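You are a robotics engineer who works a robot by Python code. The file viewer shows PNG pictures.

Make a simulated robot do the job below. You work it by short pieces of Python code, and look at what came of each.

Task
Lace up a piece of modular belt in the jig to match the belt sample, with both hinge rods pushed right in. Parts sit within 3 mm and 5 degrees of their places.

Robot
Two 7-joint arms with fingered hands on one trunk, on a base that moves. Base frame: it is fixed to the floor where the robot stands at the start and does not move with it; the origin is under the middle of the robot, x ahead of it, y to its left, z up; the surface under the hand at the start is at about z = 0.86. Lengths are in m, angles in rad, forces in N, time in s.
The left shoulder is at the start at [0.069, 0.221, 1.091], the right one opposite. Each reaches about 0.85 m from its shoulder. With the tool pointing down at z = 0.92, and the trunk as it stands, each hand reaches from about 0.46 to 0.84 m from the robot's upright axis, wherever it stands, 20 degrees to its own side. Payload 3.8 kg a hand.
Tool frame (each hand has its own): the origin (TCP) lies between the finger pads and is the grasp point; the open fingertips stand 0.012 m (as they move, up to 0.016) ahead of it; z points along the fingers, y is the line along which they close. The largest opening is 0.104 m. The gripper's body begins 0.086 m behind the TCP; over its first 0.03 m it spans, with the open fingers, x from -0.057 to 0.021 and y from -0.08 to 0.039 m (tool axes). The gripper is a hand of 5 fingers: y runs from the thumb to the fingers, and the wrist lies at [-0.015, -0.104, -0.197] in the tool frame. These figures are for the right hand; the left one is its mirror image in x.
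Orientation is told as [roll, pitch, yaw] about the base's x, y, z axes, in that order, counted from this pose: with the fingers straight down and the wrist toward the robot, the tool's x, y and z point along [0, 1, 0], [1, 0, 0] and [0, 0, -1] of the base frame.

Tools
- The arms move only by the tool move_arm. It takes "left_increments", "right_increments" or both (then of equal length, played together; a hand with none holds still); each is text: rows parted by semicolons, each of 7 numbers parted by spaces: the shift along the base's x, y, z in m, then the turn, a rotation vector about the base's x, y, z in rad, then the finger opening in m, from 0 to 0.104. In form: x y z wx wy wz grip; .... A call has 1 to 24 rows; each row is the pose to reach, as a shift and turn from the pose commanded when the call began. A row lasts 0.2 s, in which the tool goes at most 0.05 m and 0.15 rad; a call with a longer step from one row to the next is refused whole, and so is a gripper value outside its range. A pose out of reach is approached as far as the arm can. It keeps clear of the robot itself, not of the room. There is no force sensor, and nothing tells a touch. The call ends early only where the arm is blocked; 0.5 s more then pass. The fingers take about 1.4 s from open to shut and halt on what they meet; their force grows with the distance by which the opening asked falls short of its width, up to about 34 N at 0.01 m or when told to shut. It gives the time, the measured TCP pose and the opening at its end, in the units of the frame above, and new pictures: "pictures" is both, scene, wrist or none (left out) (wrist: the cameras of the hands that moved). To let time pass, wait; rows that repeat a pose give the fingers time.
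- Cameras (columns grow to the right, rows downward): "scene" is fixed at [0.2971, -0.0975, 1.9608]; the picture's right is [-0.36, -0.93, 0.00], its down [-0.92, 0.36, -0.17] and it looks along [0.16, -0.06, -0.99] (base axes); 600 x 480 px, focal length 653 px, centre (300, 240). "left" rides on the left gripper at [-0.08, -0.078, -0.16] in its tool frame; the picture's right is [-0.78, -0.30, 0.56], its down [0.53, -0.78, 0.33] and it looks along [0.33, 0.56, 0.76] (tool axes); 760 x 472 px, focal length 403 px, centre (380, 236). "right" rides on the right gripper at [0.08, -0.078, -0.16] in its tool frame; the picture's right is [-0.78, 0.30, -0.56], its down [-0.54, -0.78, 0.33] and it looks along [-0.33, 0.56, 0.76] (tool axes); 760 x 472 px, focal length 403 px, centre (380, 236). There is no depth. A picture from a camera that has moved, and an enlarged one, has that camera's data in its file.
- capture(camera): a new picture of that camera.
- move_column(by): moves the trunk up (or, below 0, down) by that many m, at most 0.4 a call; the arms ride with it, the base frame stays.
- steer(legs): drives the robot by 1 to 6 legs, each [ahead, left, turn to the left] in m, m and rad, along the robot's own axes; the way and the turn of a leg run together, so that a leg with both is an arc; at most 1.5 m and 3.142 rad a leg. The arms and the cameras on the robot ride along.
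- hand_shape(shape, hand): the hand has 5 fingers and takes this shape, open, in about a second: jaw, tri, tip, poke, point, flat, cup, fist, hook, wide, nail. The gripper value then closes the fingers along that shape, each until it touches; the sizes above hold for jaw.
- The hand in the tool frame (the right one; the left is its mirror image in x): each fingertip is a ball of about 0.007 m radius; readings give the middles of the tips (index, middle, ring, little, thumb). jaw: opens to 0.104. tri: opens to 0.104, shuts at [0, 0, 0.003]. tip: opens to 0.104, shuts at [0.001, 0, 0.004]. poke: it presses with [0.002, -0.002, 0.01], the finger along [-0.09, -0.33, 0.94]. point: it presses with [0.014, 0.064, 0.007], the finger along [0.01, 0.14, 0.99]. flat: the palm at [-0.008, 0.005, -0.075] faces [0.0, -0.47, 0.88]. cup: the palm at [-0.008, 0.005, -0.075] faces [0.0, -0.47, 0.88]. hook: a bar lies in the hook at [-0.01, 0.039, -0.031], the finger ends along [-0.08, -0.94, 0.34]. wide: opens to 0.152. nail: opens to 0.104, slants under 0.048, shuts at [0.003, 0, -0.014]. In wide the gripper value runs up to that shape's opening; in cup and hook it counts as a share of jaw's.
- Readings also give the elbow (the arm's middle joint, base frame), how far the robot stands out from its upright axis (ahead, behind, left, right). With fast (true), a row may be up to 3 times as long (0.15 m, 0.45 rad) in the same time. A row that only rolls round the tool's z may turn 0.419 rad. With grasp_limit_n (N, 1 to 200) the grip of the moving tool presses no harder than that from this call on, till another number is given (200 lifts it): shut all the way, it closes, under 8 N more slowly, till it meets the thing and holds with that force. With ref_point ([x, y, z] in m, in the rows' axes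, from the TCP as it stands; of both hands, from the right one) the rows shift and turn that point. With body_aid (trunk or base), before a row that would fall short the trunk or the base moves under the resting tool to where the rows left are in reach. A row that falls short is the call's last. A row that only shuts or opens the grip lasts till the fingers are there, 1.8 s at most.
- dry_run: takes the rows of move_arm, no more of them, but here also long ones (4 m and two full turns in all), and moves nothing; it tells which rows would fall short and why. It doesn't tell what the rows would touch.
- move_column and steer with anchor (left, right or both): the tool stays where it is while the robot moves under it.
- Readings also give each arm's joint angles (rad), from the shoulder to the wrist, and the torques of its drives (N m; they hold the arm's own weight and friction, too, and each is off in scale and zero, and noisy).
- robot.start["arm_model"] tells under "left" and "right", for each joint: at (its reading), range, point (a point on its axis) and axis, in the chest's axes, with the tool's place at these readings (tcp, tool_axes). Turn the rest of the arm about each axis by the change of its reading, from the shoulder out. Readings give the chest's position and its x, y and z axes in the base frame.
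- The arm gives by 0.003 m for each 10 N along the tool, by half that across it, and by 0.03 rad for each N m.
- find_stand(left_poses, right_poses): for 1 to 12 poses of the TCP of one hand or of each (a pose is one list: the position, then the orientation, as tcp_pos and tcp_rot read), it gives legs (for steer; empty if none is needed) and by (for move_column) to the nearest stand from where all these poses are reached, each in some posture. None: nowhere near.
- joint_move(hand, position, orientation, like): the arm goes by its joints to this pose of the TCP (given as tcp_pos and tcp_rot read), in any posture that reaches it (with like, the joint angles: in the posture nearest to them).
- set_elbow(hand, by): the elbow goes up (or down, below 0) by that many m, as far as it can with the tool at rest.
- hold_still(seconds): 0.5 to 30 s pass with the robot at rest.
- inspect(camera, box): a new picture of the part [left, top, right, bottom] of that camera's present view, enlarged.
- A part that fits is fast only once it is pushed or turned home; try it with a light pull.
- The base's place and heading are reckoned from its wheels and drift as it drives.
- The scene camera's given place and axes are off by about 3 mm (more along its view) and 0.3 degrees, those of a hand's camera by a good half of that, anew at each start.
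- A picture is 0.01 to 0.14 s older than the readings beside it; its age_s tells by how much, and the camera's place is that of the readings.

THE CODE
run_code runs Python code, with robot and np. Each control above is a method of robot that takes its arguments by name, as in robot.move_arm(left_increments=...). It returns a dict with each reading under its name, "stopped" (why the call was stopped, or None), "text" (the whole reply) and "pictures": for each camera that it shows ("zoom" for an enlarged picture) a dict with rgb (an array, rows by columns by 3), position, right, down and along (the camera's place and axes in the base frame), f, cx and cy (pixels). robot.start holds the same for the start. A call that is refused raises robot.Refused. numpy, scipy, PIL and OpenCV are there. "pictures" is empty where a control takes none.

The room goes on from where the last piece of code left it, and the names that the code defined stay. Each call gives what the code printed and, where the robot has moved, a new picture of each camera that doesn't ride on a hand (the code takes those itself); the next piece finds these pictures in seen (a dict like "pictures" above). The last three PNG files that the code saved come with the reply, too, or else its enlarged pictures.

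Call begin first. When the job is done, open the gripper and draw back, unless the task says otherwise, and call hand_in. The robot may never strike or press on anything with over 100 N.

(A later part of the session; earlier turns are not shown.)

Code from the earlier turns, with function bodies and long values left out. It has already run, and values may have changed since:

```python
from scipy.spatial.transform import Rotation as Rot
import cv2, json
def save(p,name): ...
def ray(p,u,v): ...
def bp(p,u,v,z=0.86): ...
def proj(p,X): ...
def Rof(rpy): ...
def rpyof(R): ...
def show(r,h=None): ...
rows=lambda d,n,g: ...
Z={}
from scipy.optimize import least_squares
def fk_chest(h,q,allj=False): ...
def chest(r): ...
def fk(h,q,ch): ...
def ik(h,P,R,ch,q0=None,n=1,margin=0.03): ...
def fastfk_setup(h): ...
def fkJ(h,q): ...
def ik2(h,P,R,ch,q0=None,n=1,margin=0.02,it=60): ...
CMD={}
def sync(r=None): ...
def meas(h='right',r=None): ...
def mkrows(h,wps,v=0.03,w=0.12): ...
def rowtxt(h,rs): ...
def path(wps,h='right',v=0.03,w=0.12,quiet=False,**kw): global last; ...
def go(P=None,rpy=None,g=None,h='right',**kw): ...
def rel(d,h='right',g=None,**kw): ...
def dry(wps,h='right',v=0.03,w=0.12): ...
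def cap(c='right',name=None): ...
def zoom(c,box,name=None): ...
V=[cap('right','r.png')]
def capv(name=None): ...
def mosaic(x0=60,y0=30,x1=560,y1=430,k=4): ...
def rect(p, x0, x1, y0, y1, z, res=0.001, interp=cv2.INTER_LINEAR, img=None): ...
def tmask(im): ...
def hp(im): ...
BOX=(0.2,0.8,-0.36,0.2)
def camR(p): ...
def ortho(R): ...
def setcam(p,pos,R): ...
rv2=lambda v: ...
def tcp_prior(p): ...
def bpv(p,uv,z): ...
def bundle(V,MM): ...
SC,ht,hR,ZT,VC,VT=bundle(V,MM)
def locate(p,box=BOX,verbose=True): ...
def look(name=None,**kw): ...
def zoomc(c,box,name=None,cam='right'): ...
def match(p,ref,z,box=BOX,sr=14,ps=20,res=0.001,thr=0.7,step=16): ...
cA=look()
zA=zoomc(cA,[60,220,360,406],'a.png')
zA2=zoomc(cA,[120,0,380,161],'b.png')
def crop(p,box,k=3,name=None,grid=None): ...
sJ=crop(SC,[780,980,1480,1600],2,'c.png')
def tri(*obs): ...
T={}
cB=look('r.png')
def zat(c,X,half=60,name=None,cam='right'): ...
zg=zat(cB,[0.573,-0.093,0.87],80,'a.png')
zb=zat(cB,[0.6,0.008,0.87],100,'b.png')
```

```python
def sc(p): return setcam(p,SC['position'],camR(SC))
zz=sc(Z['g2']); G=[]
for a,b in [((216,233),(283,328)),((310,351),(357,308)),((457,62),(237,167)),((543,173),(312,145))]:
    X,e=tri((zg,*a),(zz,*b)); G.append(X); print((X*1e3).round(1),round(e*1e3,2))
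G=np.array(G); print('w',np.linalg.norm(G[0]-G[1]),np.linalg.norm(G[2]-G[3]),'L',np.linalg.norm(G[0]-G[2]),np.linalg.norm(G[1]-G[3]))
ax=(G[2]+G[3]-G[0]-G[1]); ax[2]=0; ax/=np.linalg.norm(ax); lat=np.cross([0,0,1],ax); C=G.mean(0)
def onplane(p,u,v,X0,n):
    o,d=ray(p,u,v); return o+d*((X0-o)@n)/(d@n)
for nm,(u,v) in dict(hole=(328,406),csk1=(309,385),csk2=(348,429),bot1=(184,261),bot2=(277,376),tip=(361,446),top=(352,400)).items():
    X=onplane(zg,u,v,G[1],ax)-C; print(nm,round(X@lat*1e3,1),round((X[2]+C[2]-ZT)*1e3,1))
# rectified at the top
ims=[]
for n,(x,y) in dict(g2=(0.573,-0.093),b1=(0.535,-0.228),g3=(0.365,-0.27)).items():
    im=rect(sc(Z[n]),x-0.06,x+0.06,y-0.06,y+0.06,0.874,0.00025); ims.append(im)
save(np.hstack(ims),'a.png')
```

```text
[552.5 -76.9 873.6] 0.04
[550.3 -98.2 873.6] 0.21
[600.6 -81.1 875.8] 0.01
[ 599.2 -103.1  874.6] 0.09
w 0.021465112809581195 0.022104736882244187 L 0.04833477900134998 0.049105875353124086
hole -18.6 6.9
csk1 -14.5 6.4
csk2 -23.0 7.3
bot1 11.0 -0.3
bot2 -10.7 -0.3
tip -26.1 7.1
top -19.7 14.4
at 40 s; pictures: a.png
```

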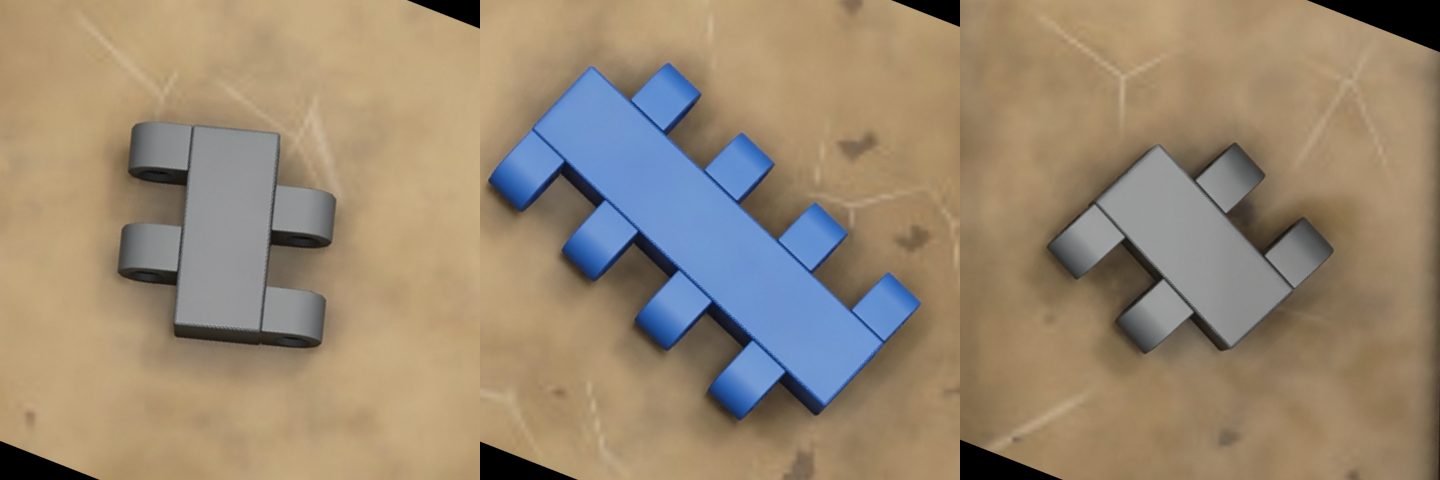

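```python
from scipy.ndimage import map_coordinates
DIM=dict(gap=0.0008,W=0.022,H=0.014,kw=0.011,p=0.019,fh=0.025,ft=0.005)
def parts_of(kind,D=None):
    D=D or DIM; n=2 if kind=='g' else 4; L=n*0.025-D['gap']; H=D['H']; r=H/2; out=[]
    rectp=lambda b0,b1,z0,z1:np.array([[b0,z0],[b1,z0],[b1,z1],[b0,z1]])
    out.append((rectp(-D['W']/2,D['W']/2,0,H),-L/2,L/2,'box'))
    th=np.linspace(-np.pi/2,np.pi/2,13)
    prof=np.vstack([[D['W']/2,0],np.c_[D['p']+r*np.cos(th),r+r*np.sin(th)],[D['W']/2,H]])
    for s in(1,-1):
        for k in range(n):
            a=s*(n*0.0125-0.00625-k*0.025); pr=prof if s>0 else (prof*[-1,1])[::-1]
            out.append((pr,a-D['kw']/2,a+D['kw']/2,'kn'))
    if kind=='w': out.append((rectp(-D['ft']/2,D['ft']/2,H,H+D['fh']),-L/2,L/2,'box'))
    return out
def planes(part):
    pr,a0,a1,_=part; e=np.roll(pr,-1,0)-pr; n=np.c_[e[:,1],-e[:,0]]; n/=np.linalg.norm(n,axis=1)[:,None]
    N=np.vstack([np.c_[np.zeros(len(n)),n],[1,0,0],[-1,0,0]]); d=np.r_[(n*pr).sum(1),a1,-a0]; return N,d
def hidden(X,o,parts,eps=0.00015):
    hid=np.zeros(len(X),bool); Dv=o-X
    for pt in parts:
        N,d=planes(pt); num=(d-eps)[None]-X@N.T; den=Dv@N.T
        with np.errstate(divide='ignore',invalid='ignore'): t=num/den
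        t0=np.max(np.where(den<0,t,-np.inf),1); t1=np.min(np.where(den>0,t,np.inf),1)
        hid|=(np.maximum(t0,0)<np.minimum(t1,1))
    return hid
def edge_idx(parts,o,ds=0.0012):
    """list of (part, vertex i, end i, vertex j, end j, s)"""
    E=[]
    for k,pt in enumerate(parts):
        pr,a0,a1,ty=pt; N,d=planes(pt); fr=(N@o-d)>0; m=len(pr)
        for i in range(m):
            j=(i+1)%m
            for e in(0,1):
                if fr[i] or fr[m+1-e]:
                    if ty=='kn' and abs(pr[i,0]-pr[j,0])<1e-6 and abs(pr[i,1]-pr[j,1])>0.01: continue
                    if not(fr[i]!=fr[m+1-e]) and ty=='kn' and pr[i,1]<0.005: continue
                    n=max(1,int(np.linalg.norm(pr[j]-pr[i])/ds)); E+=[(k,i,e,j,e,(s+0.5)/n) for s in range(n)]
            sil=fr[i]!=fr[i-1 if i else m-1]
            if (ty=='box' and (fr[i] or fr[i-1 if i else m-1])) or (ty=='kn' and sil and 0<i<m-1):
                n=int((a1-a0)/ds); E+=[(k,i,0,i,1,(s+0.5)/n) for s in range(n)]
    return np.array(E)
def edge_pts(parts,E):
    off=np.cumsum([0]+[len(p[0]) for p in parts]); PR=np.vstack([p[0] for p in parts]); AA=np.array([[p[1],p[2]] for p in parts])
    k,i,e,j,f=E[:,:5].astype(int).T; s=E[:,5:6]
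    A=np.c_[AA[k,e],PR[off[k]+i]]; B=np.c_[AA[k,f],PR[off[k]+j]]
    return A+(B-A)*s,(B-A)/np.linalg.norm(B-A,axis=1)[:,None]
def Rz(a): return np.array([[np.cos(a),-np.sin(a),0],[np.sin(a),np.cos(a),0],[0,0,1]])
def mpose(x,y,z,th): return np.array([x,y,z]),Rz(th)
def visible_edges(p,kind,T,occ=(),D=None):
    parts=parts_of(kind,D); o=T[1].T@(p['position']-T[0]); E=edge_idx(parts,o); X,t=edge_pts(parts,E)
    ok=~hidden(X,o,parts); Xw=X@T[1].T+T[0]
    for k2,T2 in occ:
        ok&=~hidden((Xw-T2[0])@T2[1],T2[1].T@(p['position']-T2[0]),parts_of(k2,D))
    uv=proj(p,Xw); H,W=p['rgb'].shape[:2]; ok&=(uv[:,0]>3)&(uv[:,0]<W-3)&(uv[:,1]>3)&(uv[:,1]<H-3)
    if 'mask' in p:
        ui=np.clip(uv.astype(int),0,[W-1,H-1]); ok&=p['mask'][ui[:,1],ui[:,0]]>0
    return E[ok]
def search(p,Xw,tw,rng):
    if 'g' not in p: p['g']=cv2.GaussianBlur(np.sqrt(p['rgb'].astype(np.float32))*16,(0,0),0.8)
    uv=proj(p,Xw); t=proj(p,Xw+tw*1e-4)-uv; t/=np.linalg.norm(t,axis=1)[:,None]+1e-12; n=np.c_[-t[:,1],t[:,0]]
    ppm=p['f']/np.mean((Xw-p['position'])@p['along']); R=max(1.5,rng*ppm); ss=np.arange(-R-1,R+1.01,0.5)
    Q=(uv[:,None]+n[:,None]*ss[None,:,None]-0.5).astype(np.float32)
    I=sum(cv2.remap(p['g'],(Q[...,0]+k*t[:,None,0]).astype(np.float32),(Q[...,1]+k*t[:,None,1]).astype(np.float32),cv2.INTER_LINEAR,borderMode=cv2.BORDER_REPLICATE) for k in(-1,0,1))/3
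    g=np.linalg.norm(I[:,2:]-I[:,:-2],axis=2); s2=ss[1:-1]; gw=g*np.exp(-0.5*(s2/R)**2)
    b=np.clip(gw.argmax(1),1,len(s2)-2); ar=np.arange(len(b)); g0,g1,g2=g[ar,b-1],g[ar,b],g[ar,b+1]
    ok=(g1>4)&(g1>=g0)&(g1>=g2); s=s2[b]+0.25*(g0-g2)/np.minimum(g0-2*g1+g2,-1e-6)
    return uv+n*s[:,None],n,ok,ppm
def fitmod(views,kind,x0,posef,occ=(),rngs=(0.004,0.002,0.001,0.0006),dims=(),prior=None):
    x=np.r_[np.array(x0,float),[DIM[k] for k in dims]]; n0=len(x0); xi=x.copy()
    Df=lambda x:{**DIM,**dict(zip(dims,x[n0:]))}
    for rng in rngs:
        T=posef(x[:n0]); obs=[]
        for p in views:
            E=visible_edges(p,kind,T,occ,Df(x))
            if len(E)<5: continue
            X,t=edge_pts(parts_of(kind,Df(x)),E); q,n,ok,ppm=search(p,X@T[1].T+T[0],t@T[1].T,rng); obs.append((p,E[ok],q[ok],n[ok],ppm))
        def f(x):
            T=posef(x[:n0]); pa=parts_of(kind,Df(x))
            r=[((proj(p,edge_pts(pa,E)[0]@T[1].T+T[0])-q)*n).sum(1)/ppm*1e3 for p,E,q,n,ppm in obs]
            if prior is not None: r.append((x[:n0]-xi[:n0])/np.array(prior)*0.3)
            return np.concatenate(r)
        s=least_squares(f,x,loss='cauchy',f_scale=max(0.2,rng*1e3/5),x_scale=0.001); x=s.x
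    return x,float(np.median(np.abs(s.fun))),len(s.fun)
def overlay(p,mods,col=(255,0,0),im=None):
    im=p['rgb'].copy() if im is None else im
    for i,(kind,T) in enumerate(mods):
        E=visible_edges(p,kind,T,[m for j,m in enumerate(mods) if j!=i])
        if len(E)==0: continue
        X,_=edge_pts(parts_of(kind),E)
        for u,v in proj(p,X@T[1].T+T[0]): cv2.circle(im,(int((u-0.5)*16),int((v-0.5)*16)),14,col,-1,cv2.LINE_AA,4)
    return im
flat=lambda z:(lambda x:mpose(x[0],x[1],z,x[2]))
ZZ={k:sc(v) for k,v in Z.items()}
x,e,n=fitmod([zg,ZZ['g2']],'g',[C[0],C[1],np.arctan2(ax[1],ax[0]),ZT],lambda x:mpose(x[0],x[1],x[3],x[2]),dims=('gap','W','H','kw','p'),rngs=(0.002,0.001,0.0006,0.0005)); print((x*1e3).round(2),e,n)
xb,e,n=fitmod([zb,ZZ['b2']],'b',[0.601,0.009,-0.42,ZT],lambda x:mpose(x[0],x[1],x[3],x[2]),dims=('gap','W','H','kw','p'),rngs=(0.005,0.003,0.002,0.001,0.0006,0.0005)); print((xb*1e3).round(2),e,n)
save(np.vstack([overlay(zg,[('g',mpose(x[0],x[1],x[3],x[2]))]),overlay(zb,[('b',mpose(xb[0],xb[1],xb[3],xb[2]))])]),'a.png')
```

```text
[ 5.7548e+02 -8.9700e+01 -9.9100e+01  8.6043e+02  3.8000e-01  2.2030e+01
  1.4720e+01  1.1110e+01  1.9090e+01] 0.07888088405138274 537
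[ 5.9638e+02  1.5100e+00 -4.4045e+02  8.6893e+02  7.0000e-01  1.5580e+01
  7.7600e+00  1.2940e+01  2.6310e+01] 0.08369252359490238 261
at 40 s; pictures: a.png
```

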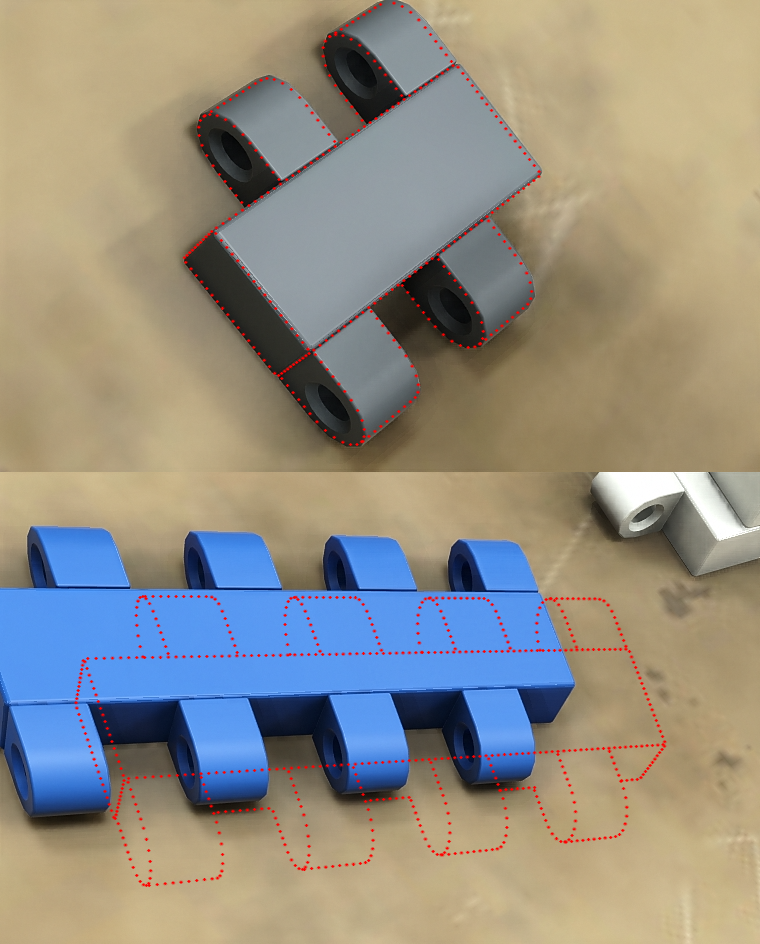

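```python
def coarse(p,kind,x0,z,dxy=0.012,dth=0.15,occ=(),st=0.001):
    if 'grad' not in p:
        ppm=p['f']/np.linalg.norm(p['position']-[x0[0],x0[1],z]); g=cv2.GaussianBlur(np.sqrt(p['rgb'].astype(np.float32))*16,(0,0),max(0.8,0.0005*ppm))
        gx=cv2.Sobel(g,cv2.CV_32F,1,0); gy=cv2.Sobel(g,cv2.CV_32F,0,1); p['grad']=(gx,gy)
    gx,gy=p['grad']; best=(-1,None); H,W=gx.shape[:2]
    gr=np.arange(-dxy,dxy+1e-9,st); OF=np.array([[a,b,0] for a in gr for b in gr])
    for th in x0[2]+np.arange(-dth,dth+1e-9,0.025):
        T=mpose(x0[0],x0[1],z,th); E=visible_edges(p,kind,T,occ)[::2]; X,t=edge_pts(parts_of(kind),E); Xw=X@T[1].T+T[0]
        tt=proj(p,Xw+t@T[1].T*1e-4)-proj(p,Xw); tt/=np.linalg.norm(tt,axis=1)[:,None]
        uv=proj(p,Xw[None]+OF[:,None]).astype(int); u=np.clip(uv[...,0],0,W-1); v=np.clip(uv[...,1],0,H-1)
        s=np.sqrt(np.linalg.norm(-gx[v,u]*tt[None,:,1:2]+gy[v,u]*tt[None,:,0:1],axis=2)).mean(1); k=s.argmax()
        if s[k]>best[0]: best=(s[k],[x0[0]+OF[k,0],x0[1]+OF[k,1],th])
    return best[1]
DIM.update(gap=0.0004,H=0.0148,kw=0.011)
guess=dict(w1=(0.715,0.052,1.37),w2=(0.675,-0.192,0.08),g1=(0.705,-0.322,-1.05),g2=(0.575,-0.09,-0.1),b1=(0.536,-0.225,0.82),b2=(0.601,0.012,-0.45),g3=(0.363,-0.268,0.72),g4=(0.305,0.125,0.68))
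POS={}; ims=[]
for n,g in guess.items():
    x0=coarse(ZZ[n],n[0],g,ZT,dth=0.2)
    x,e,k=fitmod([ZZ[n]],n[0],x0,flat(ZT),rngs=(0.002,0.001,0.0006)); POS[n]=x; print(n,x.round(4),round(e,2),k)
    ims.append(cv2.resize(overlay(ZZ[n],[(n[0],flat(ZT)(x))]),None,fx=0.75,fy=0.75,interpolation=cv2.INTER_AREA))
save(np.vstack([np.hstack(ims[:4]),np.hstack(ims[4:])]),'a.png')
xb,e,n=fitmod([zb,ZZ['b2']],'b',list(POS['b2'])+[ZT],lambda x:mpose(x[0],x[1],x[3],x[2]),dims=('gap','W','H','kw','p'),rngs=(0.002,0.001,0.0006,0.0005)); print((xb*1e3).round(2),e,n)
```

```text
w1 [0.7147 0.0512 1.3943] 0.13 389
w2 [ 0.6694 -0.1899  0.0517] 0.13 587
g1 [ 0.7053 -0.3201 -1.0749] 0.12 262
g2 [ 0.5756 -0.0896 -0.101 ] 0.14 277
b1 [ 0.5359 -0.2252  0.8128] 0.11 343
b2 [ 0.5948  0.0232 -0.441 ] 0.17 402
g3 [ 0.3634 -0.2686  0.7435] 0.14 221
g4 [0.3064 0.126  0.6779] 0.11 272
[ 5.9497e+02  2.3020e+01 -4.3987e+02  8.6025e+02 -6.8000e-01  2.1540e+01
  1.4590e+01  1.1240e+01  1.9070e+01] 0.07549704838758553 770
at 40 s; pictures: a.png
```

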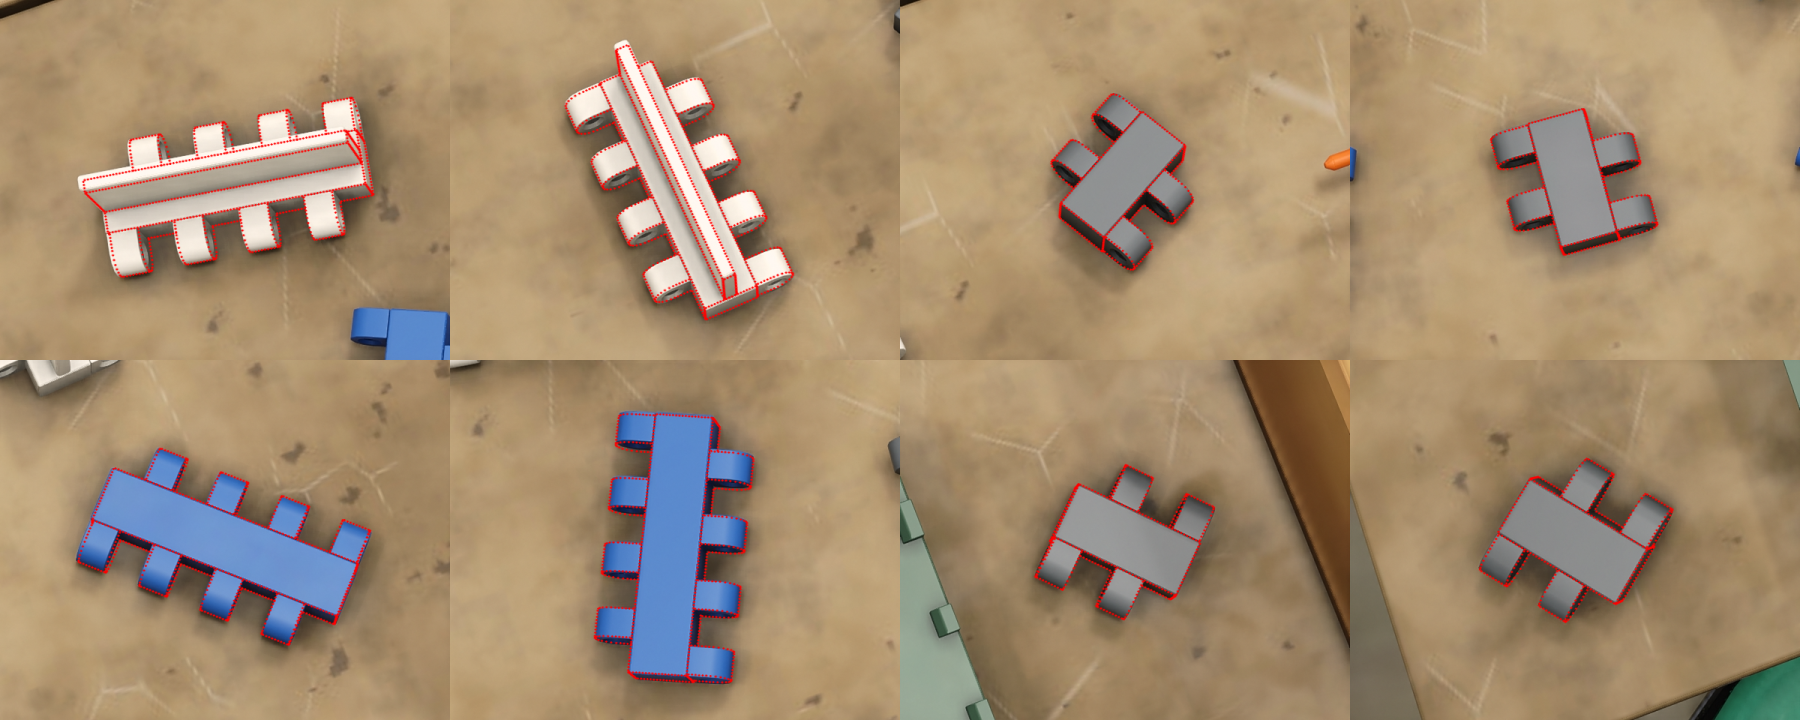

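```python
def parts_of(kind,D=None):
    D=D or DIM; n=2 if kind=='g' else 4; u=D['u']; L=n*u-D['gap']; H=D['H']; r=H/2; out=[]
    rectp=lambda b0,b1,z0,z1:np.array([[b0,z0],[b1,z0],[b1,z1],[b0,z1]])
    out.append((rectp(-D['W']/2,D['W']/2,0,H),-L/2,L/2,'box'))
    th=np.linspace(-np.pi/2,np.pi/2,13)
    prof=np.vstack([[D['W']/2,0],np.c_[D['p']+r*np.cos(th),r+r*np.sin(th)],[D['W']/2,H]])
    for s in(1,-1):
        for k in range(n):
            a=s*(n*u/2-u/4-k*u); pr=prof if s>0 else (prof*[-1,1])[::-1]
            out.append((pr,a-D['kw']/2,a+D['kw']/2,'kn'))
    if kind=='w': out.append((rectp(-D['ft']/2,D['ft']/2,H,H+D['fh']),-L/2,L/2,'box'))
    return out
DIM['u']=0.0253
np.set_printoptions(suppress=True,linewidth=160)
dm=('gap','W','H','kw','p','u')
for n,vs in (('b2',[zb,ZZ['b2']]),('g2',[zg,ZZ['g2']]),('b1',[ZZ['b1'],VC[7],VC[1]])):
    xb,e,k=fitmod(vs,n[0],list(POS[n]),flat(ZT),dims=dm,rngs=(0.002,0.001,0.0006,0.0005)); print(n,dm,(xb*1e3).round(2),e,k)
DIM.update(u=0.0254,gap=0.001,fh=0.028)
for n,vs in (('w1',[ZZ['w1'],VC[4],VC[5],VC[2]]),('w2',[ZZ['w2'],VC[0],VC[1]])):
    xb,e,k=fitmod(vs,n[0],list(POS[n]),flat(ZT),dims=('fh','ft','u'),rngs=(0.003,0.002,0.001,0.0006,0.0005)); print(n,(xb*1e3).round(2),e,k)
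```

```text
b2 ('gap', 'W', 'H', 'kw', 'p', 'u') [ 595.05   23.09 -439.9     0.93   21.5    14.82   11.28   18.93   25.41] 0.05513345103274472 1033
g2 ('gap', 'W', 'H', 'kw', 'p', 'u') [575.77 -89.72 -98.93   0.98  22.06  14.7   11.22  19.12  25.42] 0.05101321232499774 587
b1 ('gap', 'W', 'H', 'kw', 'p', 'u') [ 535.94 -224.93  809.97    0.83   21.53   14.63   11.37   18.98   25.39] 0.10118675336524587 1453
w1 [ 714.97   51.35 1391.41   29.02    5.61   25.43] 0.2876354252280653 2086
w2 [ 669.3  -189.68   49.03   29.42    5.59   25.52] 0.17996228399915462 1814
at 40 s; pictures: none, as the robot has not moved
```

```python
DIM.update(u=0.0254,gap=0.001,W=0.0217,H=0.0147,kw=0.0112,p=0.01905,fh=0.0293,ft=0.0056)
path([([0.45,-0.15,1.0],Rof([0,0,-0.3]),None),([0.33,-0.17,0.99],Rof([0,0,-1.1]),None)])
cC=look('r.png')
zS=zoomc(cC,[150,0,560,255],'a.png')
sS=crop(SC,[1480,520,2200,1300],1.6,'b.png')
```

```text
r at [ 0.3287 -0.1717  0.9907] [-0.003  0.005 -1.103] open 0.1036 err mm [-1.3 -1.7  0.7] [ 0.003  0.005 -0.003]
loc n 71 rms 0.17 d [-0.4  0.8  0.5 -0.5 -1.4  0.1] true-cmd [-1.  -0.3  0.7] [ 4.   2.8 -2.8]
at 43 s; pictures: scene, r.png, a.png, b.png
```

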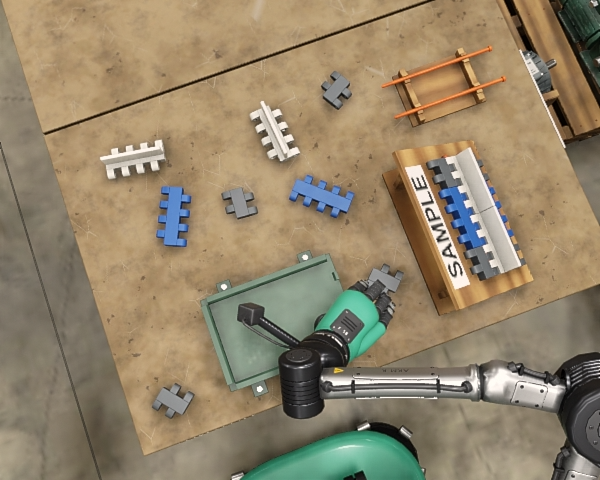

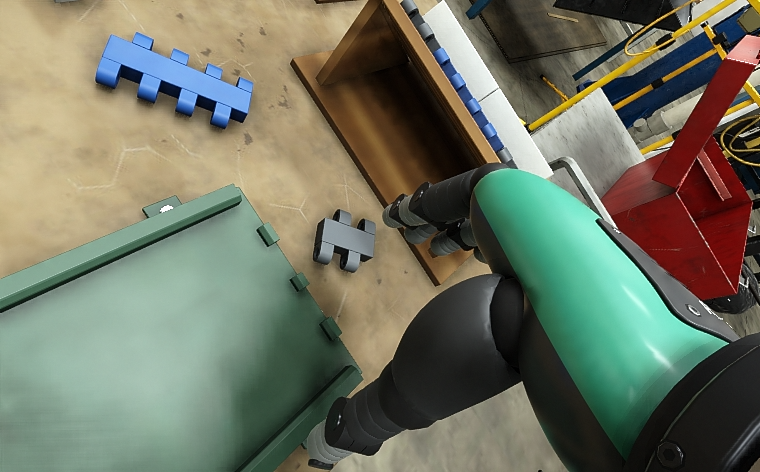

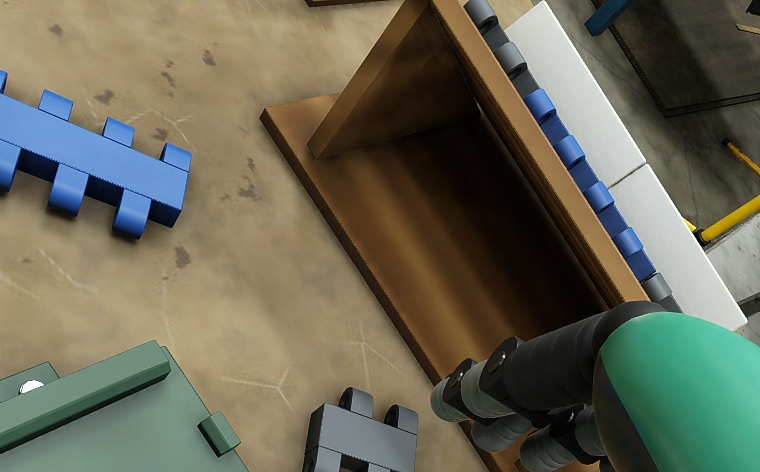

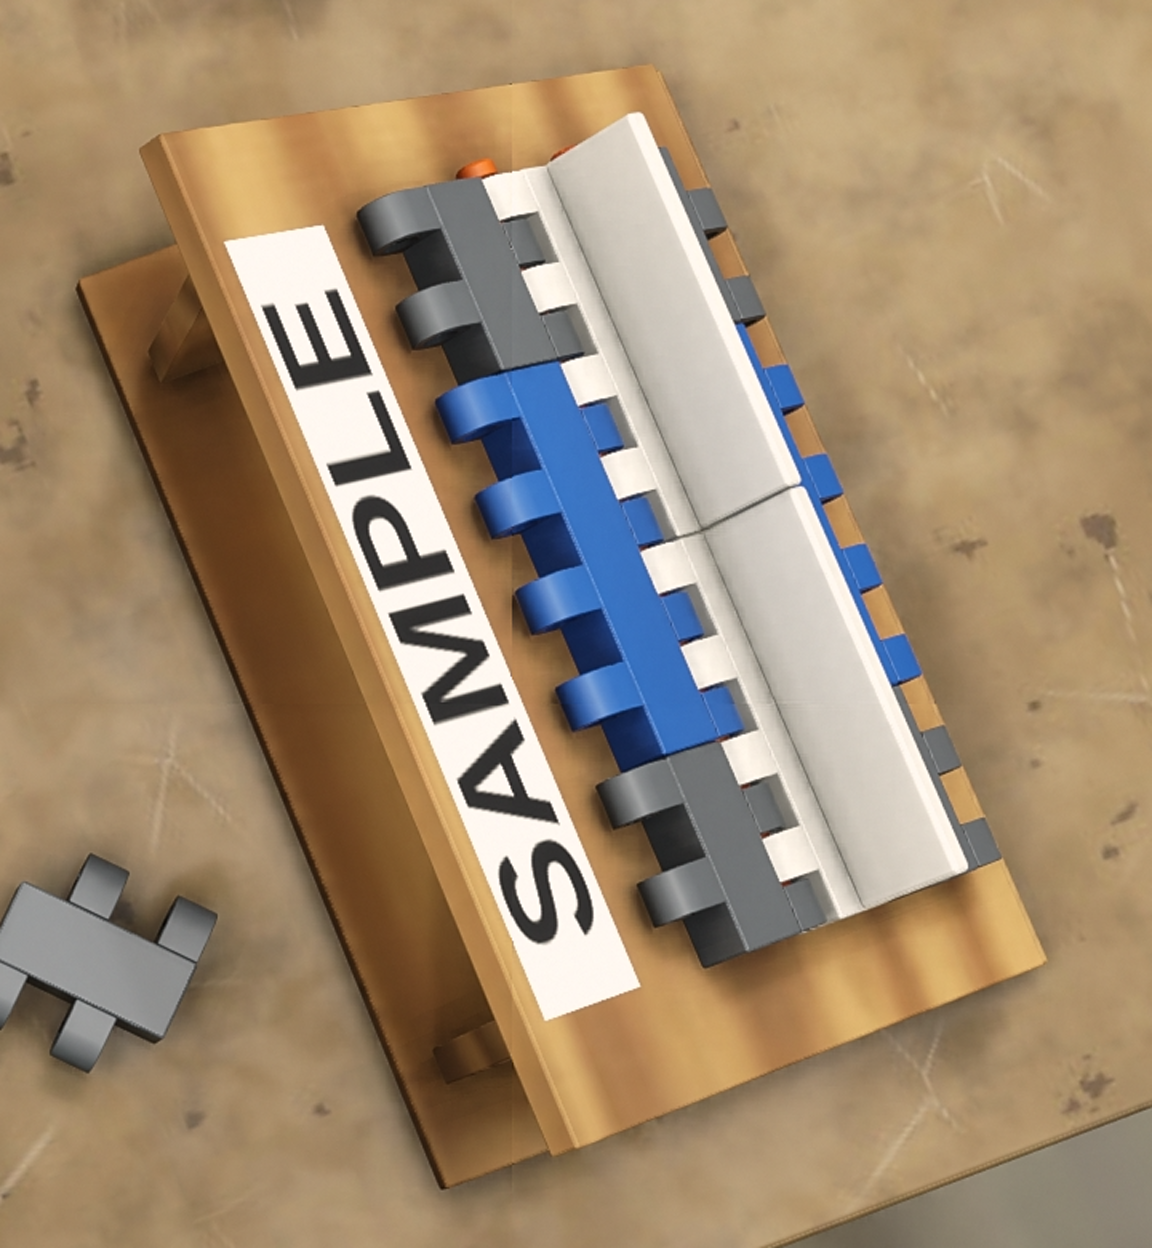

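```python
for n,o in dict(base=((zS,265,109),(sS,78,288)),gus=((zS,317,160),(sS,162,381)),fj=((zS,647,164),(sS,800,486)),ff=((zS,544,1),(sS,637,115)),bn=((VC[7],558,153),(sS,578,1148)),bn2=((VC[7],548,158),(sS,552,1155)),basen=((VC[7],447,173),(sS,443,1188))).items():
    X,e=tri(*o); print(n,(X*1e3).round(1),round(e*1e3,2))
for uv in [(1046,962),(655,66)]: print('low edge at z=.875',(bp(sS,*uv,0.875)*1e3).round(1))
for uv in [(160,133),(140,150),(578,1148),(552,1155)]: print('top edge at z',[(bp(sS,*uv,z)*1e3).round(1) for z in(0.98,1.0)])
for uv in [(434,1048),(447,1083)]: print('near gusset foot',(bp(sS,*uv,0.868)*1e3).round(1))
crop(VC[7],[320,0,660,230],3,'a.png');
```

```text
base [ 533.  -335.3  869.7] 0.44
gus [ 500.6 -346.9  868.6] 0.25
fj [ 402.5 -460.6  960.3] 0.08
ff [ 503.6 -461.6  960.7] 0.28
bn [ 277.1 -338.5  989.1] 1.92
bn2 [ 278.1 -334.9  978.8] 2.5
basen [ 300.6 -340.5  854.1] 25.88
low edge at z=.875 [ 272.5 -498.8  875. ]
low edge at z=.875 [ 531.8 -503.2  875. ]
top edge at z [array([ 537.6, -344.8,  980. ]), array([ 532.7, -339.7, 1000. ])]
top edge at z [array([ 535.4, -338.6,  980. ]), array([ 530.5, -333.7, 1000. ])]
top edge at z [array([ 275.1, -340.1,  980. ]), array([ 275.6, -335.1, 1000. ])]
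top edge at z [array([ 275.8, -333.8,  980. ]), array([ 276.3, -328.9, 1000. ])]
near gusset foot [ 310.  -343.5  868. ]
near gusset foot [ 300.3 -343.   868. ]
at 43 s; pictures: a.png
```

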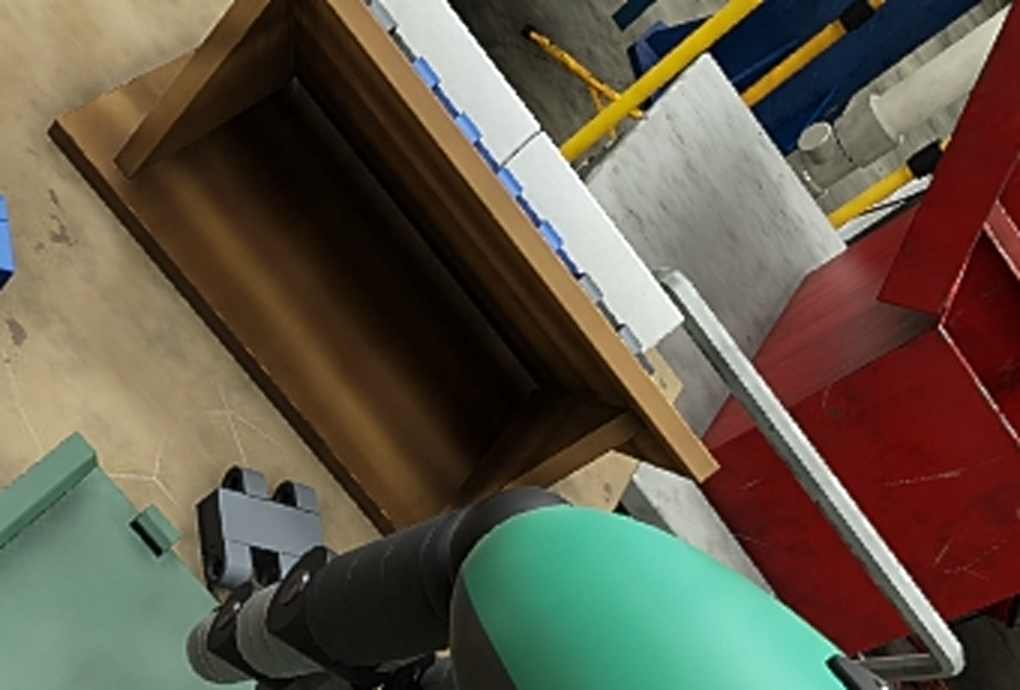

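```python
go([0.38,-0.12,1.0],[0,0,0])
def grip(g,h='right',n=1,**kw):
    return path([(None,None,g)]*n,h,quiet=True,**kw)
TIPS={}
for shp in('jaw','tri'):
    if shp!='jaw': last=robot.hand_shape(shape=shp,hand='right'); CMD['right'][2]=0.104
    TIPS[shp]=[]
    for g in(0.09,0.075,0.064,0.053,0.04,0.025,0.012,0.005,0.0):
        r=grip(g); TIPS[shp].append((g,np.array(r['right_fingertips']))); print(shp,g,r['right_opening'],(np.array(r['right_fingertips'])*1e3).round(1).tolist())
        if g in(0.053,0.005): V.append(cap('right')); 
save(np.vstack([np.hstack([V[-4]['rgb'],V[-3]['rgb']]),np.hstack([V[-2]['rgb'],V[-1]['rgb']])]),'a.png')
```

```text
r at [ 0.3805 -0.1211  1.0029] [ 0.     0.005 -0.006] open 0.1036 err mm [ 0.5 -1.1  2.9] [ 0.     0.005 -0.006]
jaw 0.09 0.0916 [[6.6, 49.1, 5.1], [-10.7, 52.1, 4.3], [-27.1, 52.9, 0.1], [-42.5, 51.7, -17.0], [-0.8, -48.6, 4.1]]
jaw 0.075 0.0768 [[5.6, 43.2, 3.7], [-10.8, 45.1, 2.9], [-27.1, 45.1, -0.2], [-43.4, 46.0, -13.5], [-0.4, -44.7, 2.8]]
jaw 0.064 0.0642 [[5.7, 38.5, 3.7], [-11.7, 39.0, 3.9], [-26.6, 39.1, 0.3], [-42.1, 42.3, -12.0], [0.1, -39.8, 2.5]]
jaw 0.053 0.0529 [[5.1, 33.0, 4.2], [-11.0, 33.6, 4.7], [-27.2, 35.1, -0.7], [-40.9, 35.9, -12.3], [0.4, -32.6, 3.4]]
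jaw 0.04 0.0406 [[6.0, 26.3, 4.2], [-10.3, 27.6, 3.6], [-27.1, 28.6, -0.5], [-41.9, 30.0, -12.3], [-0.5, -27.1, 3.5]]
jaw 0.025 0.0256 [[6.0, 18.8, 4.0], [-11.2, 19.1, 4.0], [-27.2, 19.9, 0.1], [-42.9, 22.2, -12.7], [0.1, -19.3, 2.2]]
jaw 0.012 0.0127 [[6.8, 13.3, 3.7], [-11.1, 14.4, 3.7], [-26.7, 14.1, 0.0], [-43.3, 16.2, -11.9], [-0.3, -13.5, 2.0]]
jaw 0.005 0.0044 [[5.8, 9.6, 3.6], [-11.5, 9.3, 4.1], [-26.8, 9.8, 0.1], [-43.4, 12.6, -12.5], [-0.3, -9.2, 3.0]]
jaw 0.0 0.0003 [[7.1, 5.5, 3.6], [-10.0, 4.7, 3.3], [-26.9, 3.5, -0.1], [-42.4, 6.1, -12.0], [-1.1, 1.9, 1.3]]
tri 0.09 0.0893 [[9.9, 51.5, 4.4], [-9.7, 52.2, 4.0], [-24.5, -7.3, -56.2], [-36.1, -7.8, -61.5], [0.6, -51.8, 3.1]]
tri 0.075 0.0761 [[8.6, 44.1, 3.8], [-9.1, 45.1, 3.6], [-24.7, -6.8, -55.5], [-37.6, -8.9, -61.7], [-0.1, -44.8, 3.7]]
tri 0.064 0.0657 [[9.5, 39.4, 4.2], [-9.3, 38.9, 3.6], [-24.7, -6.8, -55.5], [-36.4, -8.5, -61.7], [0.2, -40.1, 4.6]]
tri 0.053 0.0523 [[8.8, 34.8, 3.8], [-8.5, 32.9, 4.3], [-24.7, -6.8, -55.5], [-36.4, -8.5, -61.7], [0.1, -34.6, 2.8]]
tri 0.04 0.0358 [[8.6, 23.3, 2.8], [-9.2, 25.1, 3.6], [-25.4, -6.8, -56.2], [-36.9, -8.8, -62.7], [-0.4, -21.0, 2.6]]
tri 0.025 0.0258 [[9.3, 18.9, 4.8], [-9.4, 19.6, 3.3], [-25.2, -6.6, -54.9], [-35.6, -8.4, -62.5], [0.5, -21.3, 3.4]]
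tri 0.012 0.0122 [[8.4, 9.6, 2.5], [-9.1, 9.5, 1.9], [-25.7, -7.3, -57.4], [-36.3, -8.3, -64.3], [0.9, -3.0, -0.4]]
tri 0.005 0.0049 [[8.2, 9.0, 3.9], [-8.4, 10.2, 4.7], [-25.6, -7.1, -55.6], [-36.1, -8.7, -61.9], [-0.1, -11.4, 2.5]]
tri 0.0 0.0001 [[8.9, 4.1, 4.2], [-9.1, 2.0, 1.9], [-24.6, -7.3, -58.6], [-36.9, -7.9, -65.0], [0.9, 1.2, 1.4]]
at 65 s; pictures: scene, a.png
```

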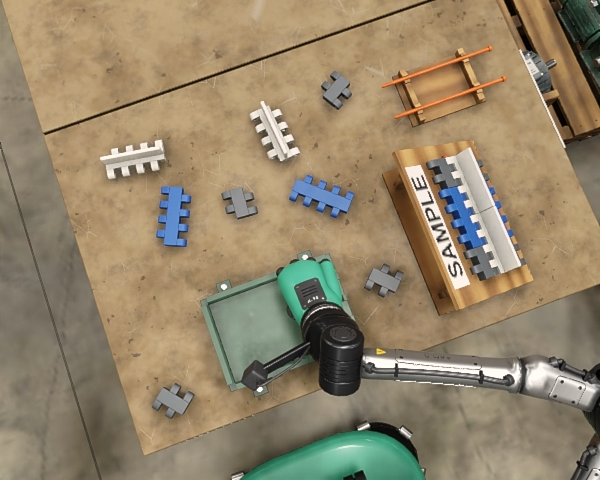

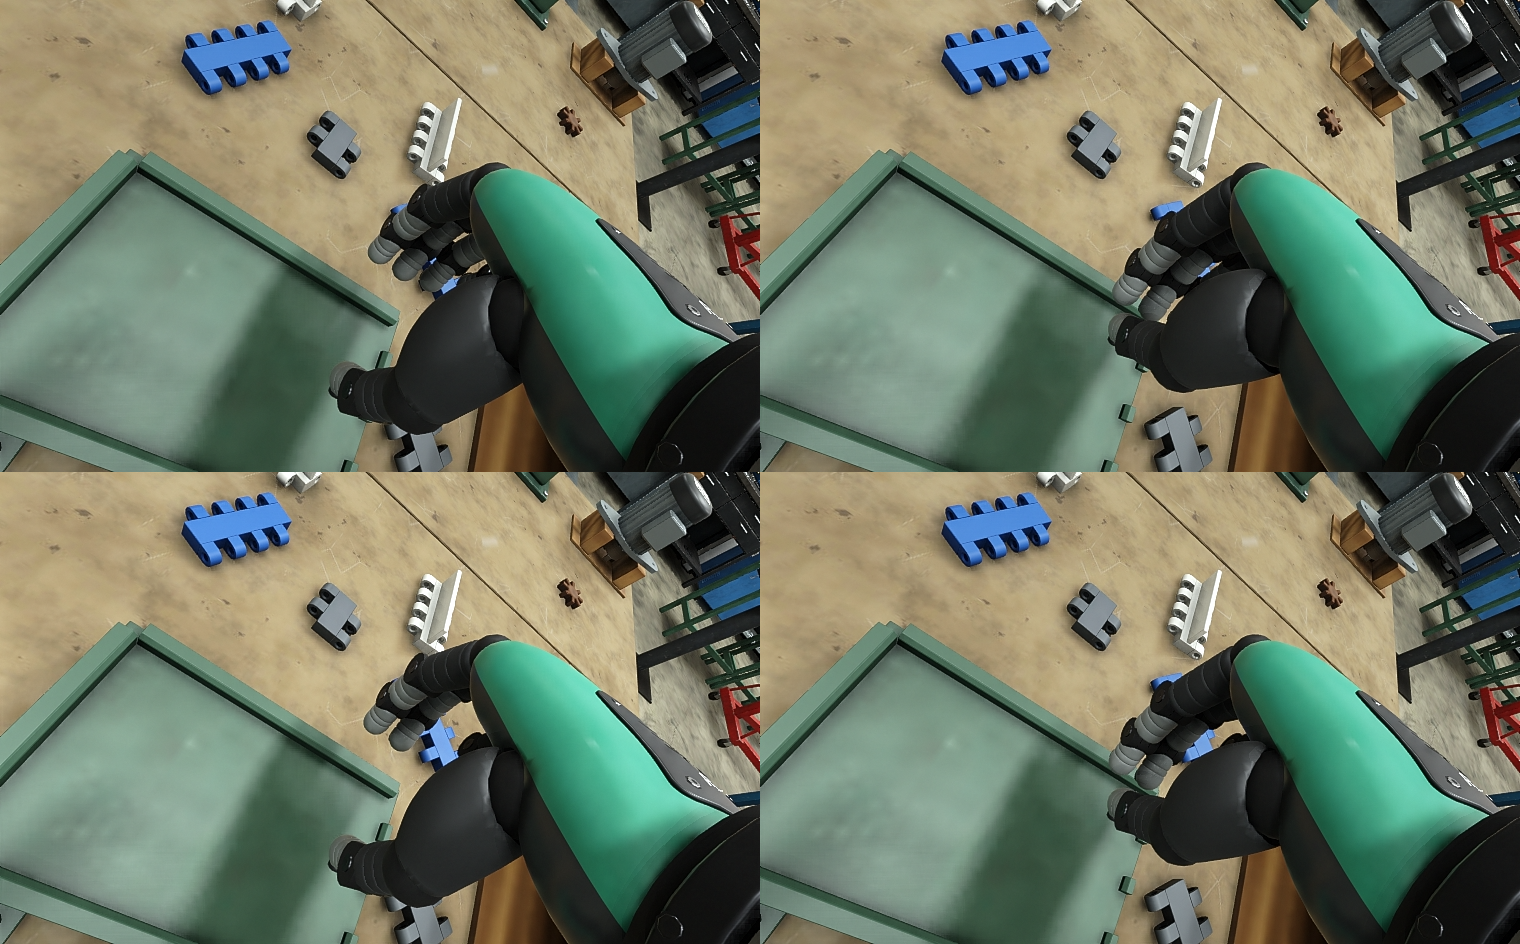

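```python
def toolcam(p): return setcam(p,ht,hR)
def drawball(im,p,X,r,col=(255,0,0)):
    d=X-p['position']; D=np.linalg.norm(d); d=d/D; a=np.cross(d,[0.3,0.5,0.1]); a/=np.linalg.norm(a); b=np.cross(d,a)
    for t in np.linspace(0,2*np.pi,40,endpoint=False):
        u,v=proj(p,X+r*(a*np.cos(t)+b*np.sin(t))); cv2.circle(im,(int((u-0.5)*16),int((v-0.5)*16)),14,col,-1,cv2.LINE_AA,4)
ims=[]
for g,box in((0.064,[300,190,470,296]),(0.012,[300,250,470,356])):
    grip(g); last=robot.hold_still(seconds=1.0); tp=np.array(last['right_fingertips']); print(last['right_opening'],(tp*1e3).round(1).tolist())
    z=toolcam(zoom('right',box)); im=z['rgb'].copy()
    for k in(0,1,4): drawball(im,z,tp[k],0.007)
    ims.append(im)
save(np.vstack(ims),'a.png')
```

```text
0.0614 [[8.6, 39.5, 3.6], [-9.5, 38.5, 4.1], [-25.0, -6.6, -55.3], [-36.9, -8.0, -61.1], [-0.3, -40.2, 2.9]]
0.011 [[8.3, 12.8, 4.1], [-8.6, 13.9, 3.7], [-25.3, -7.6, -55.2], [-36.3, -8.1, -61.8], [0.2, -14.0, 2.6]]
at 70 s; pictures: scene, a.png
```

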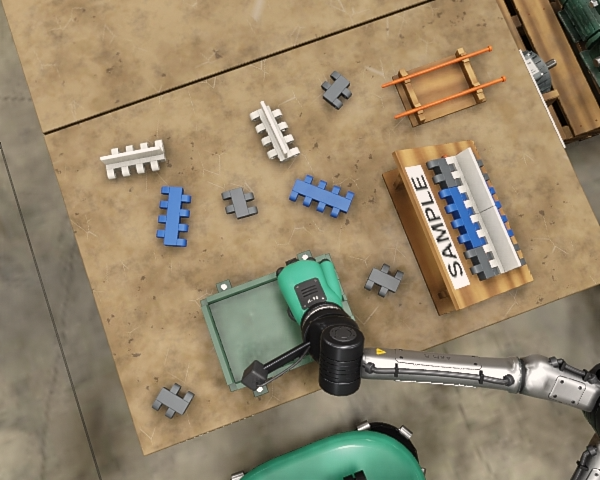

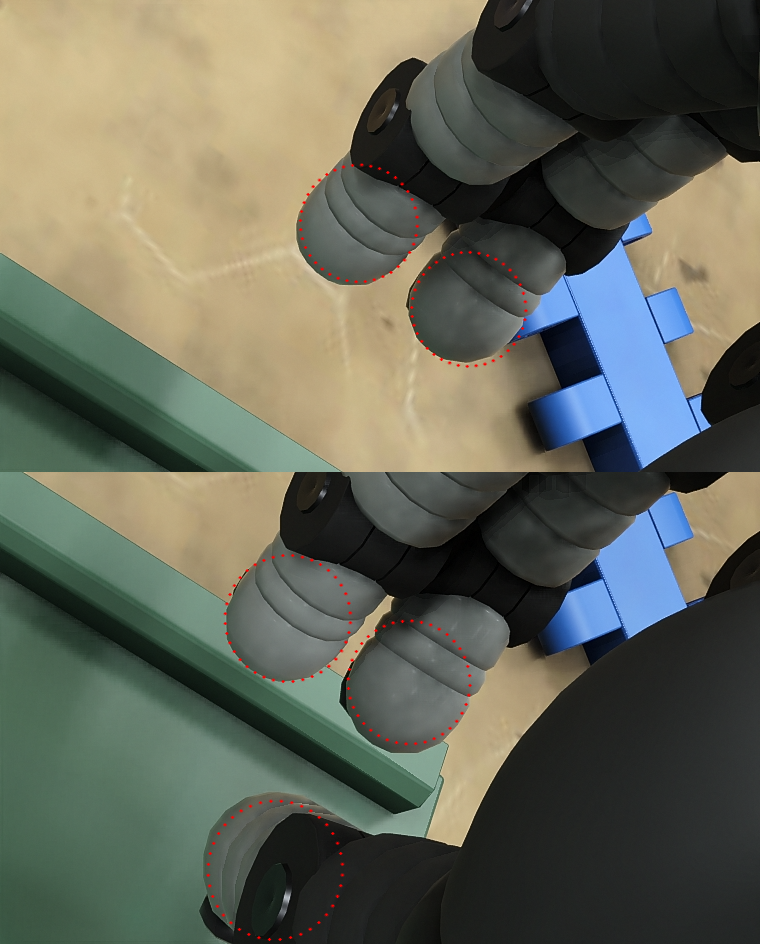

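```python
grip(0.064)
pl=cap('left'); PL,RL=meas('left'); LE_R=ortho(RL.T@camR(pl)); LE_t=np.array([-0.08,-0.078,-0.16])
def lookpose(cpos,target,roll,E_R=None,E_t=None):
    E_R=LE_R if E_R is None else E_R; E_t=LE_t if E_t is None else E_t
    al=np.array(target,float)-cpos; al/=np.linalg.norm(al); rt=np.cross(al,[0,0,1]); rt/=np.linalg.norm(rt); dn=np.cross(al,rt)
    Rc=np.c_[rt,dn,al]@Rz(roll); R=Rc@E_R.T; return np.array(cpos)-R@E_t,R
ch=chest(last)
for roll in np.arange(-3,3.1,0.5):
    P,R=lookpose(np.array([0.38,0.24,1.1]),[0.40,-0.12,1.06],roll)
    e,q=ik2('left',P,R,ch,q0=last['left_joint angles'],n=2); print(roll,P.round(3),rpyof(R).round(2),round(e,4),q.round(2),np.linalg.norm(Rot.from_matrix(R@RL.T).as_rotvec()).round(2))
```

```text
-3.0 [0.39  0.046 1.114] [ 2.27  1.05 -1.89] 0.0001 [ 1.59  1.15 -1.2   2.07  2.16 -0.57  2.98] 2.83
-2.5 [0.373 0.045 1.11 ] [-3.    1.03 -1.06] 0.0001 [ 0.69  0.64 -0.23  2.13  1.6  -0.94  2.61] 2.53
-2.0 [0.36  0.046 1.097] [-2.4   0.71 -0.64] 0.0 [ 0.56  0.47 -0.14  2.06  1.7  -0.96  1.87] 2.26
-1.5 [0.355 0.047 1.08 ] [-2.06  0.31 -0.53] 0.0 [ 0.57  0.3  -0.08  1.88  1.83 -1.11  1.16] 2.03
-1.0 [0.358 0.05  1.063] [-1.78 -0.11 -0.56] 0.0001 [ 0.69  0.26 -0.09  1.64  1.98 -1.28  0.53] 1.87
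-0.5 [0.37  0.052 1.05 ] [-1.45 -0.49 -0.71] 0.0001 [ 0.88  0.26 -0.16  1.4   2.07 -1.45 -0.02] 1.79
0.0 [0.386 0.053 1.043] [-0.94 -0.79 -1.08] 0.0 [ 1.08  0.27 -0.25  1.18  2.1  -1.61 -0.53] 1.81
0.5 [0.404 0.054 1.046] [-0.21 -0.86 -1.69] 0.0002 [ 1.24  0.29 -0.33  1.07  2.05 -1.71 -0.98] 1.93
1.0 [0.418 0.054 1.056] [ 0.42 -0.65 -2.18] 0.0 [ 1.33  0.33 -0.4   1.12  2.   -1.72 -1.39] 2.12
1.5 [0.426 0.052 1.072] [ 0.81 -0.29 -2.42] 0.0 [ 1.35  0.41 -0.46  1.29  1.94 -1.65 -1.74] 2.37
2.0 [0.425 0.05  1.09 ] [ 1.1   0.11 -2.5 ] 0.0002 [ 1.32  0.54 -0.52  1.53  1.9  -1.5  -2.08] 2.66
2.5 [0.415 0.048 1.105] [ 1.4   0.53 -2.46] 0.0002 [ 1.3   0.74 -0.62  1.77  1.9  -1.24 -2.45] 2.96
3.0 [0.4   0.046 1.113] [ 1.84  0.9  -2.22] 0.0001 [ 2.25  1.1  -1.88  1.98  2.61 -0.55  2.97] 3.01
at 71 s; pictures: scene
```

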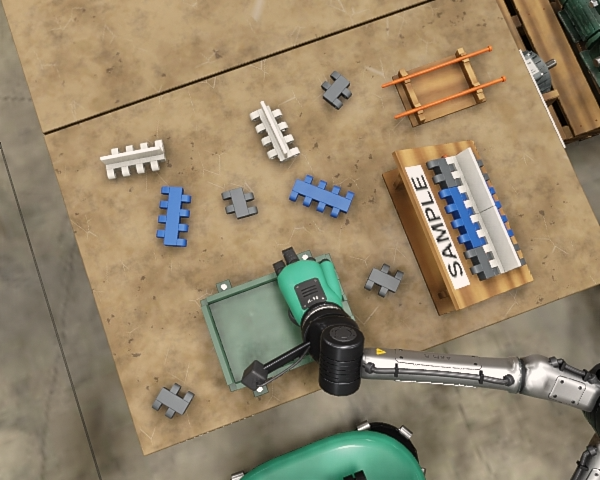

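```python
P,R=lookpose(np.array([0.36,0.33,1.1]),[0.55,-0.12,1.0],-0.5); print(P,rpyof(R))
dry([(P+[0,0.05,0.05],R,None),(P,R,None)],'left')
```

```text
[0.41190882 0.15429926 1.03277855] [-1.37542167 -0.428543   -0.4016466 ]
every row is in reach
left fingertips at the last pose, as now bent (base frame): [[0.456, 0.132, 1.063], [0.464, 0.131, 1.048], [0.474, 0.134, 1.034], [0.484, 0.154, 1.023], [0.361, 0.174, 1.009]]
at 71 s; pictures: scene
```

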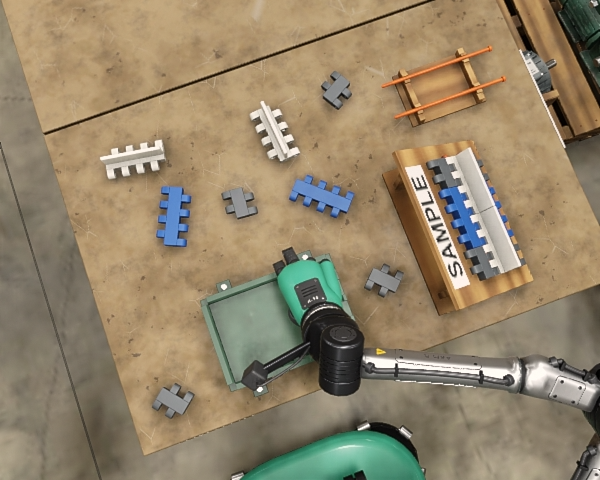

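```python
LHOME=(CMD['left'][0].copy(),CMD['left'][1].copy())
path([(P+[0,0.05,0.05],R,None),(P,R,None)],'left')
def upright(p,T,axis,half=0.14,res=0.0004,off=0.0,zr=(-0.22,0.03)):
    # resample on a tool plane; axis 'y': plane x=off
    a=np.arange(-half,half,res); z=np.arange(zr[0],zr[1],res)
    X=np.zeros((len(z),len(a),3)); X[...,2]=z[:,None]; X[...,1 if axis=='y' else 0]=a[None]; X[...,0 if axis=='y' else 1]=off
    uv=(proj(p,X@T[1].T+T[0])-0.5).astype(np.float32); im=cv2.remap(p['rgb'],uv[...,0],uv[...,1],cv2.INTER_CUBIC)
    for v in np.arange(-0.3,0.3,0.02):
        j=int(round((v+half)/res)); i=int(round((v-zr[0])/res)); c=(255,0,0) if abs(v)<1e-6 else (255,255,0)
        if 0<=j<im.shape[1]: im[::4,j]=c
        if 0<=i<im.shape[0]: im[i,::4]=c
    return im
pl=cap('left','l.png'); u,v=proj(pl,meas()[0]+[-0.03,0,0.08]); z1=zoom('left',[u-210,v-130,u+210,v+130]); i1=upright(z1,meas(),'y')
go(None,[0,0,1.45]); u,v=proj(pl,meas()[0]+[0.0,0,0.08]); z2=zoom('left',[u-210,v-130,u+210,v+130]); i2=upright(z2,meas(),'x')
save(np.hstack([i1,i2]),'a.png')
```

```text
l at [0.4135 0.1563 1.0347] [-1.369 -0.428 -0.403] open 0.1038 err mm [1.6 2.  1.9] [ 0.006 -0.002  0.001]
Traceback (most recent call last):
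  File "code28", line 14, in <module>
    pl=cap('left','l.png'); u,v=proj(pl,meas()[0]+[-0.03,0,0.08]); z1=zoom('left',[u-210,v-130,u+210,v+130]); i1=upright(z1,meas(),'y')
                                                                      ~~~~^^^^^^^^^^^^^^^^^^^^^^^^^^^^^^^^^^
  File "code9", line 52, in zoom
    p=robot.inspect(camera=c,box=[int(round(b)) for b in box])['pictures']['zoom']
      ~~~~~~~~~~~~~^^^^^^^^^^^^^^^^^^^^^^^^^^^^^^^^^^^^^^^^^^^
Refused: 782 is not a number from 0 to 760
at 76 s; pictures: scene, l.png
```

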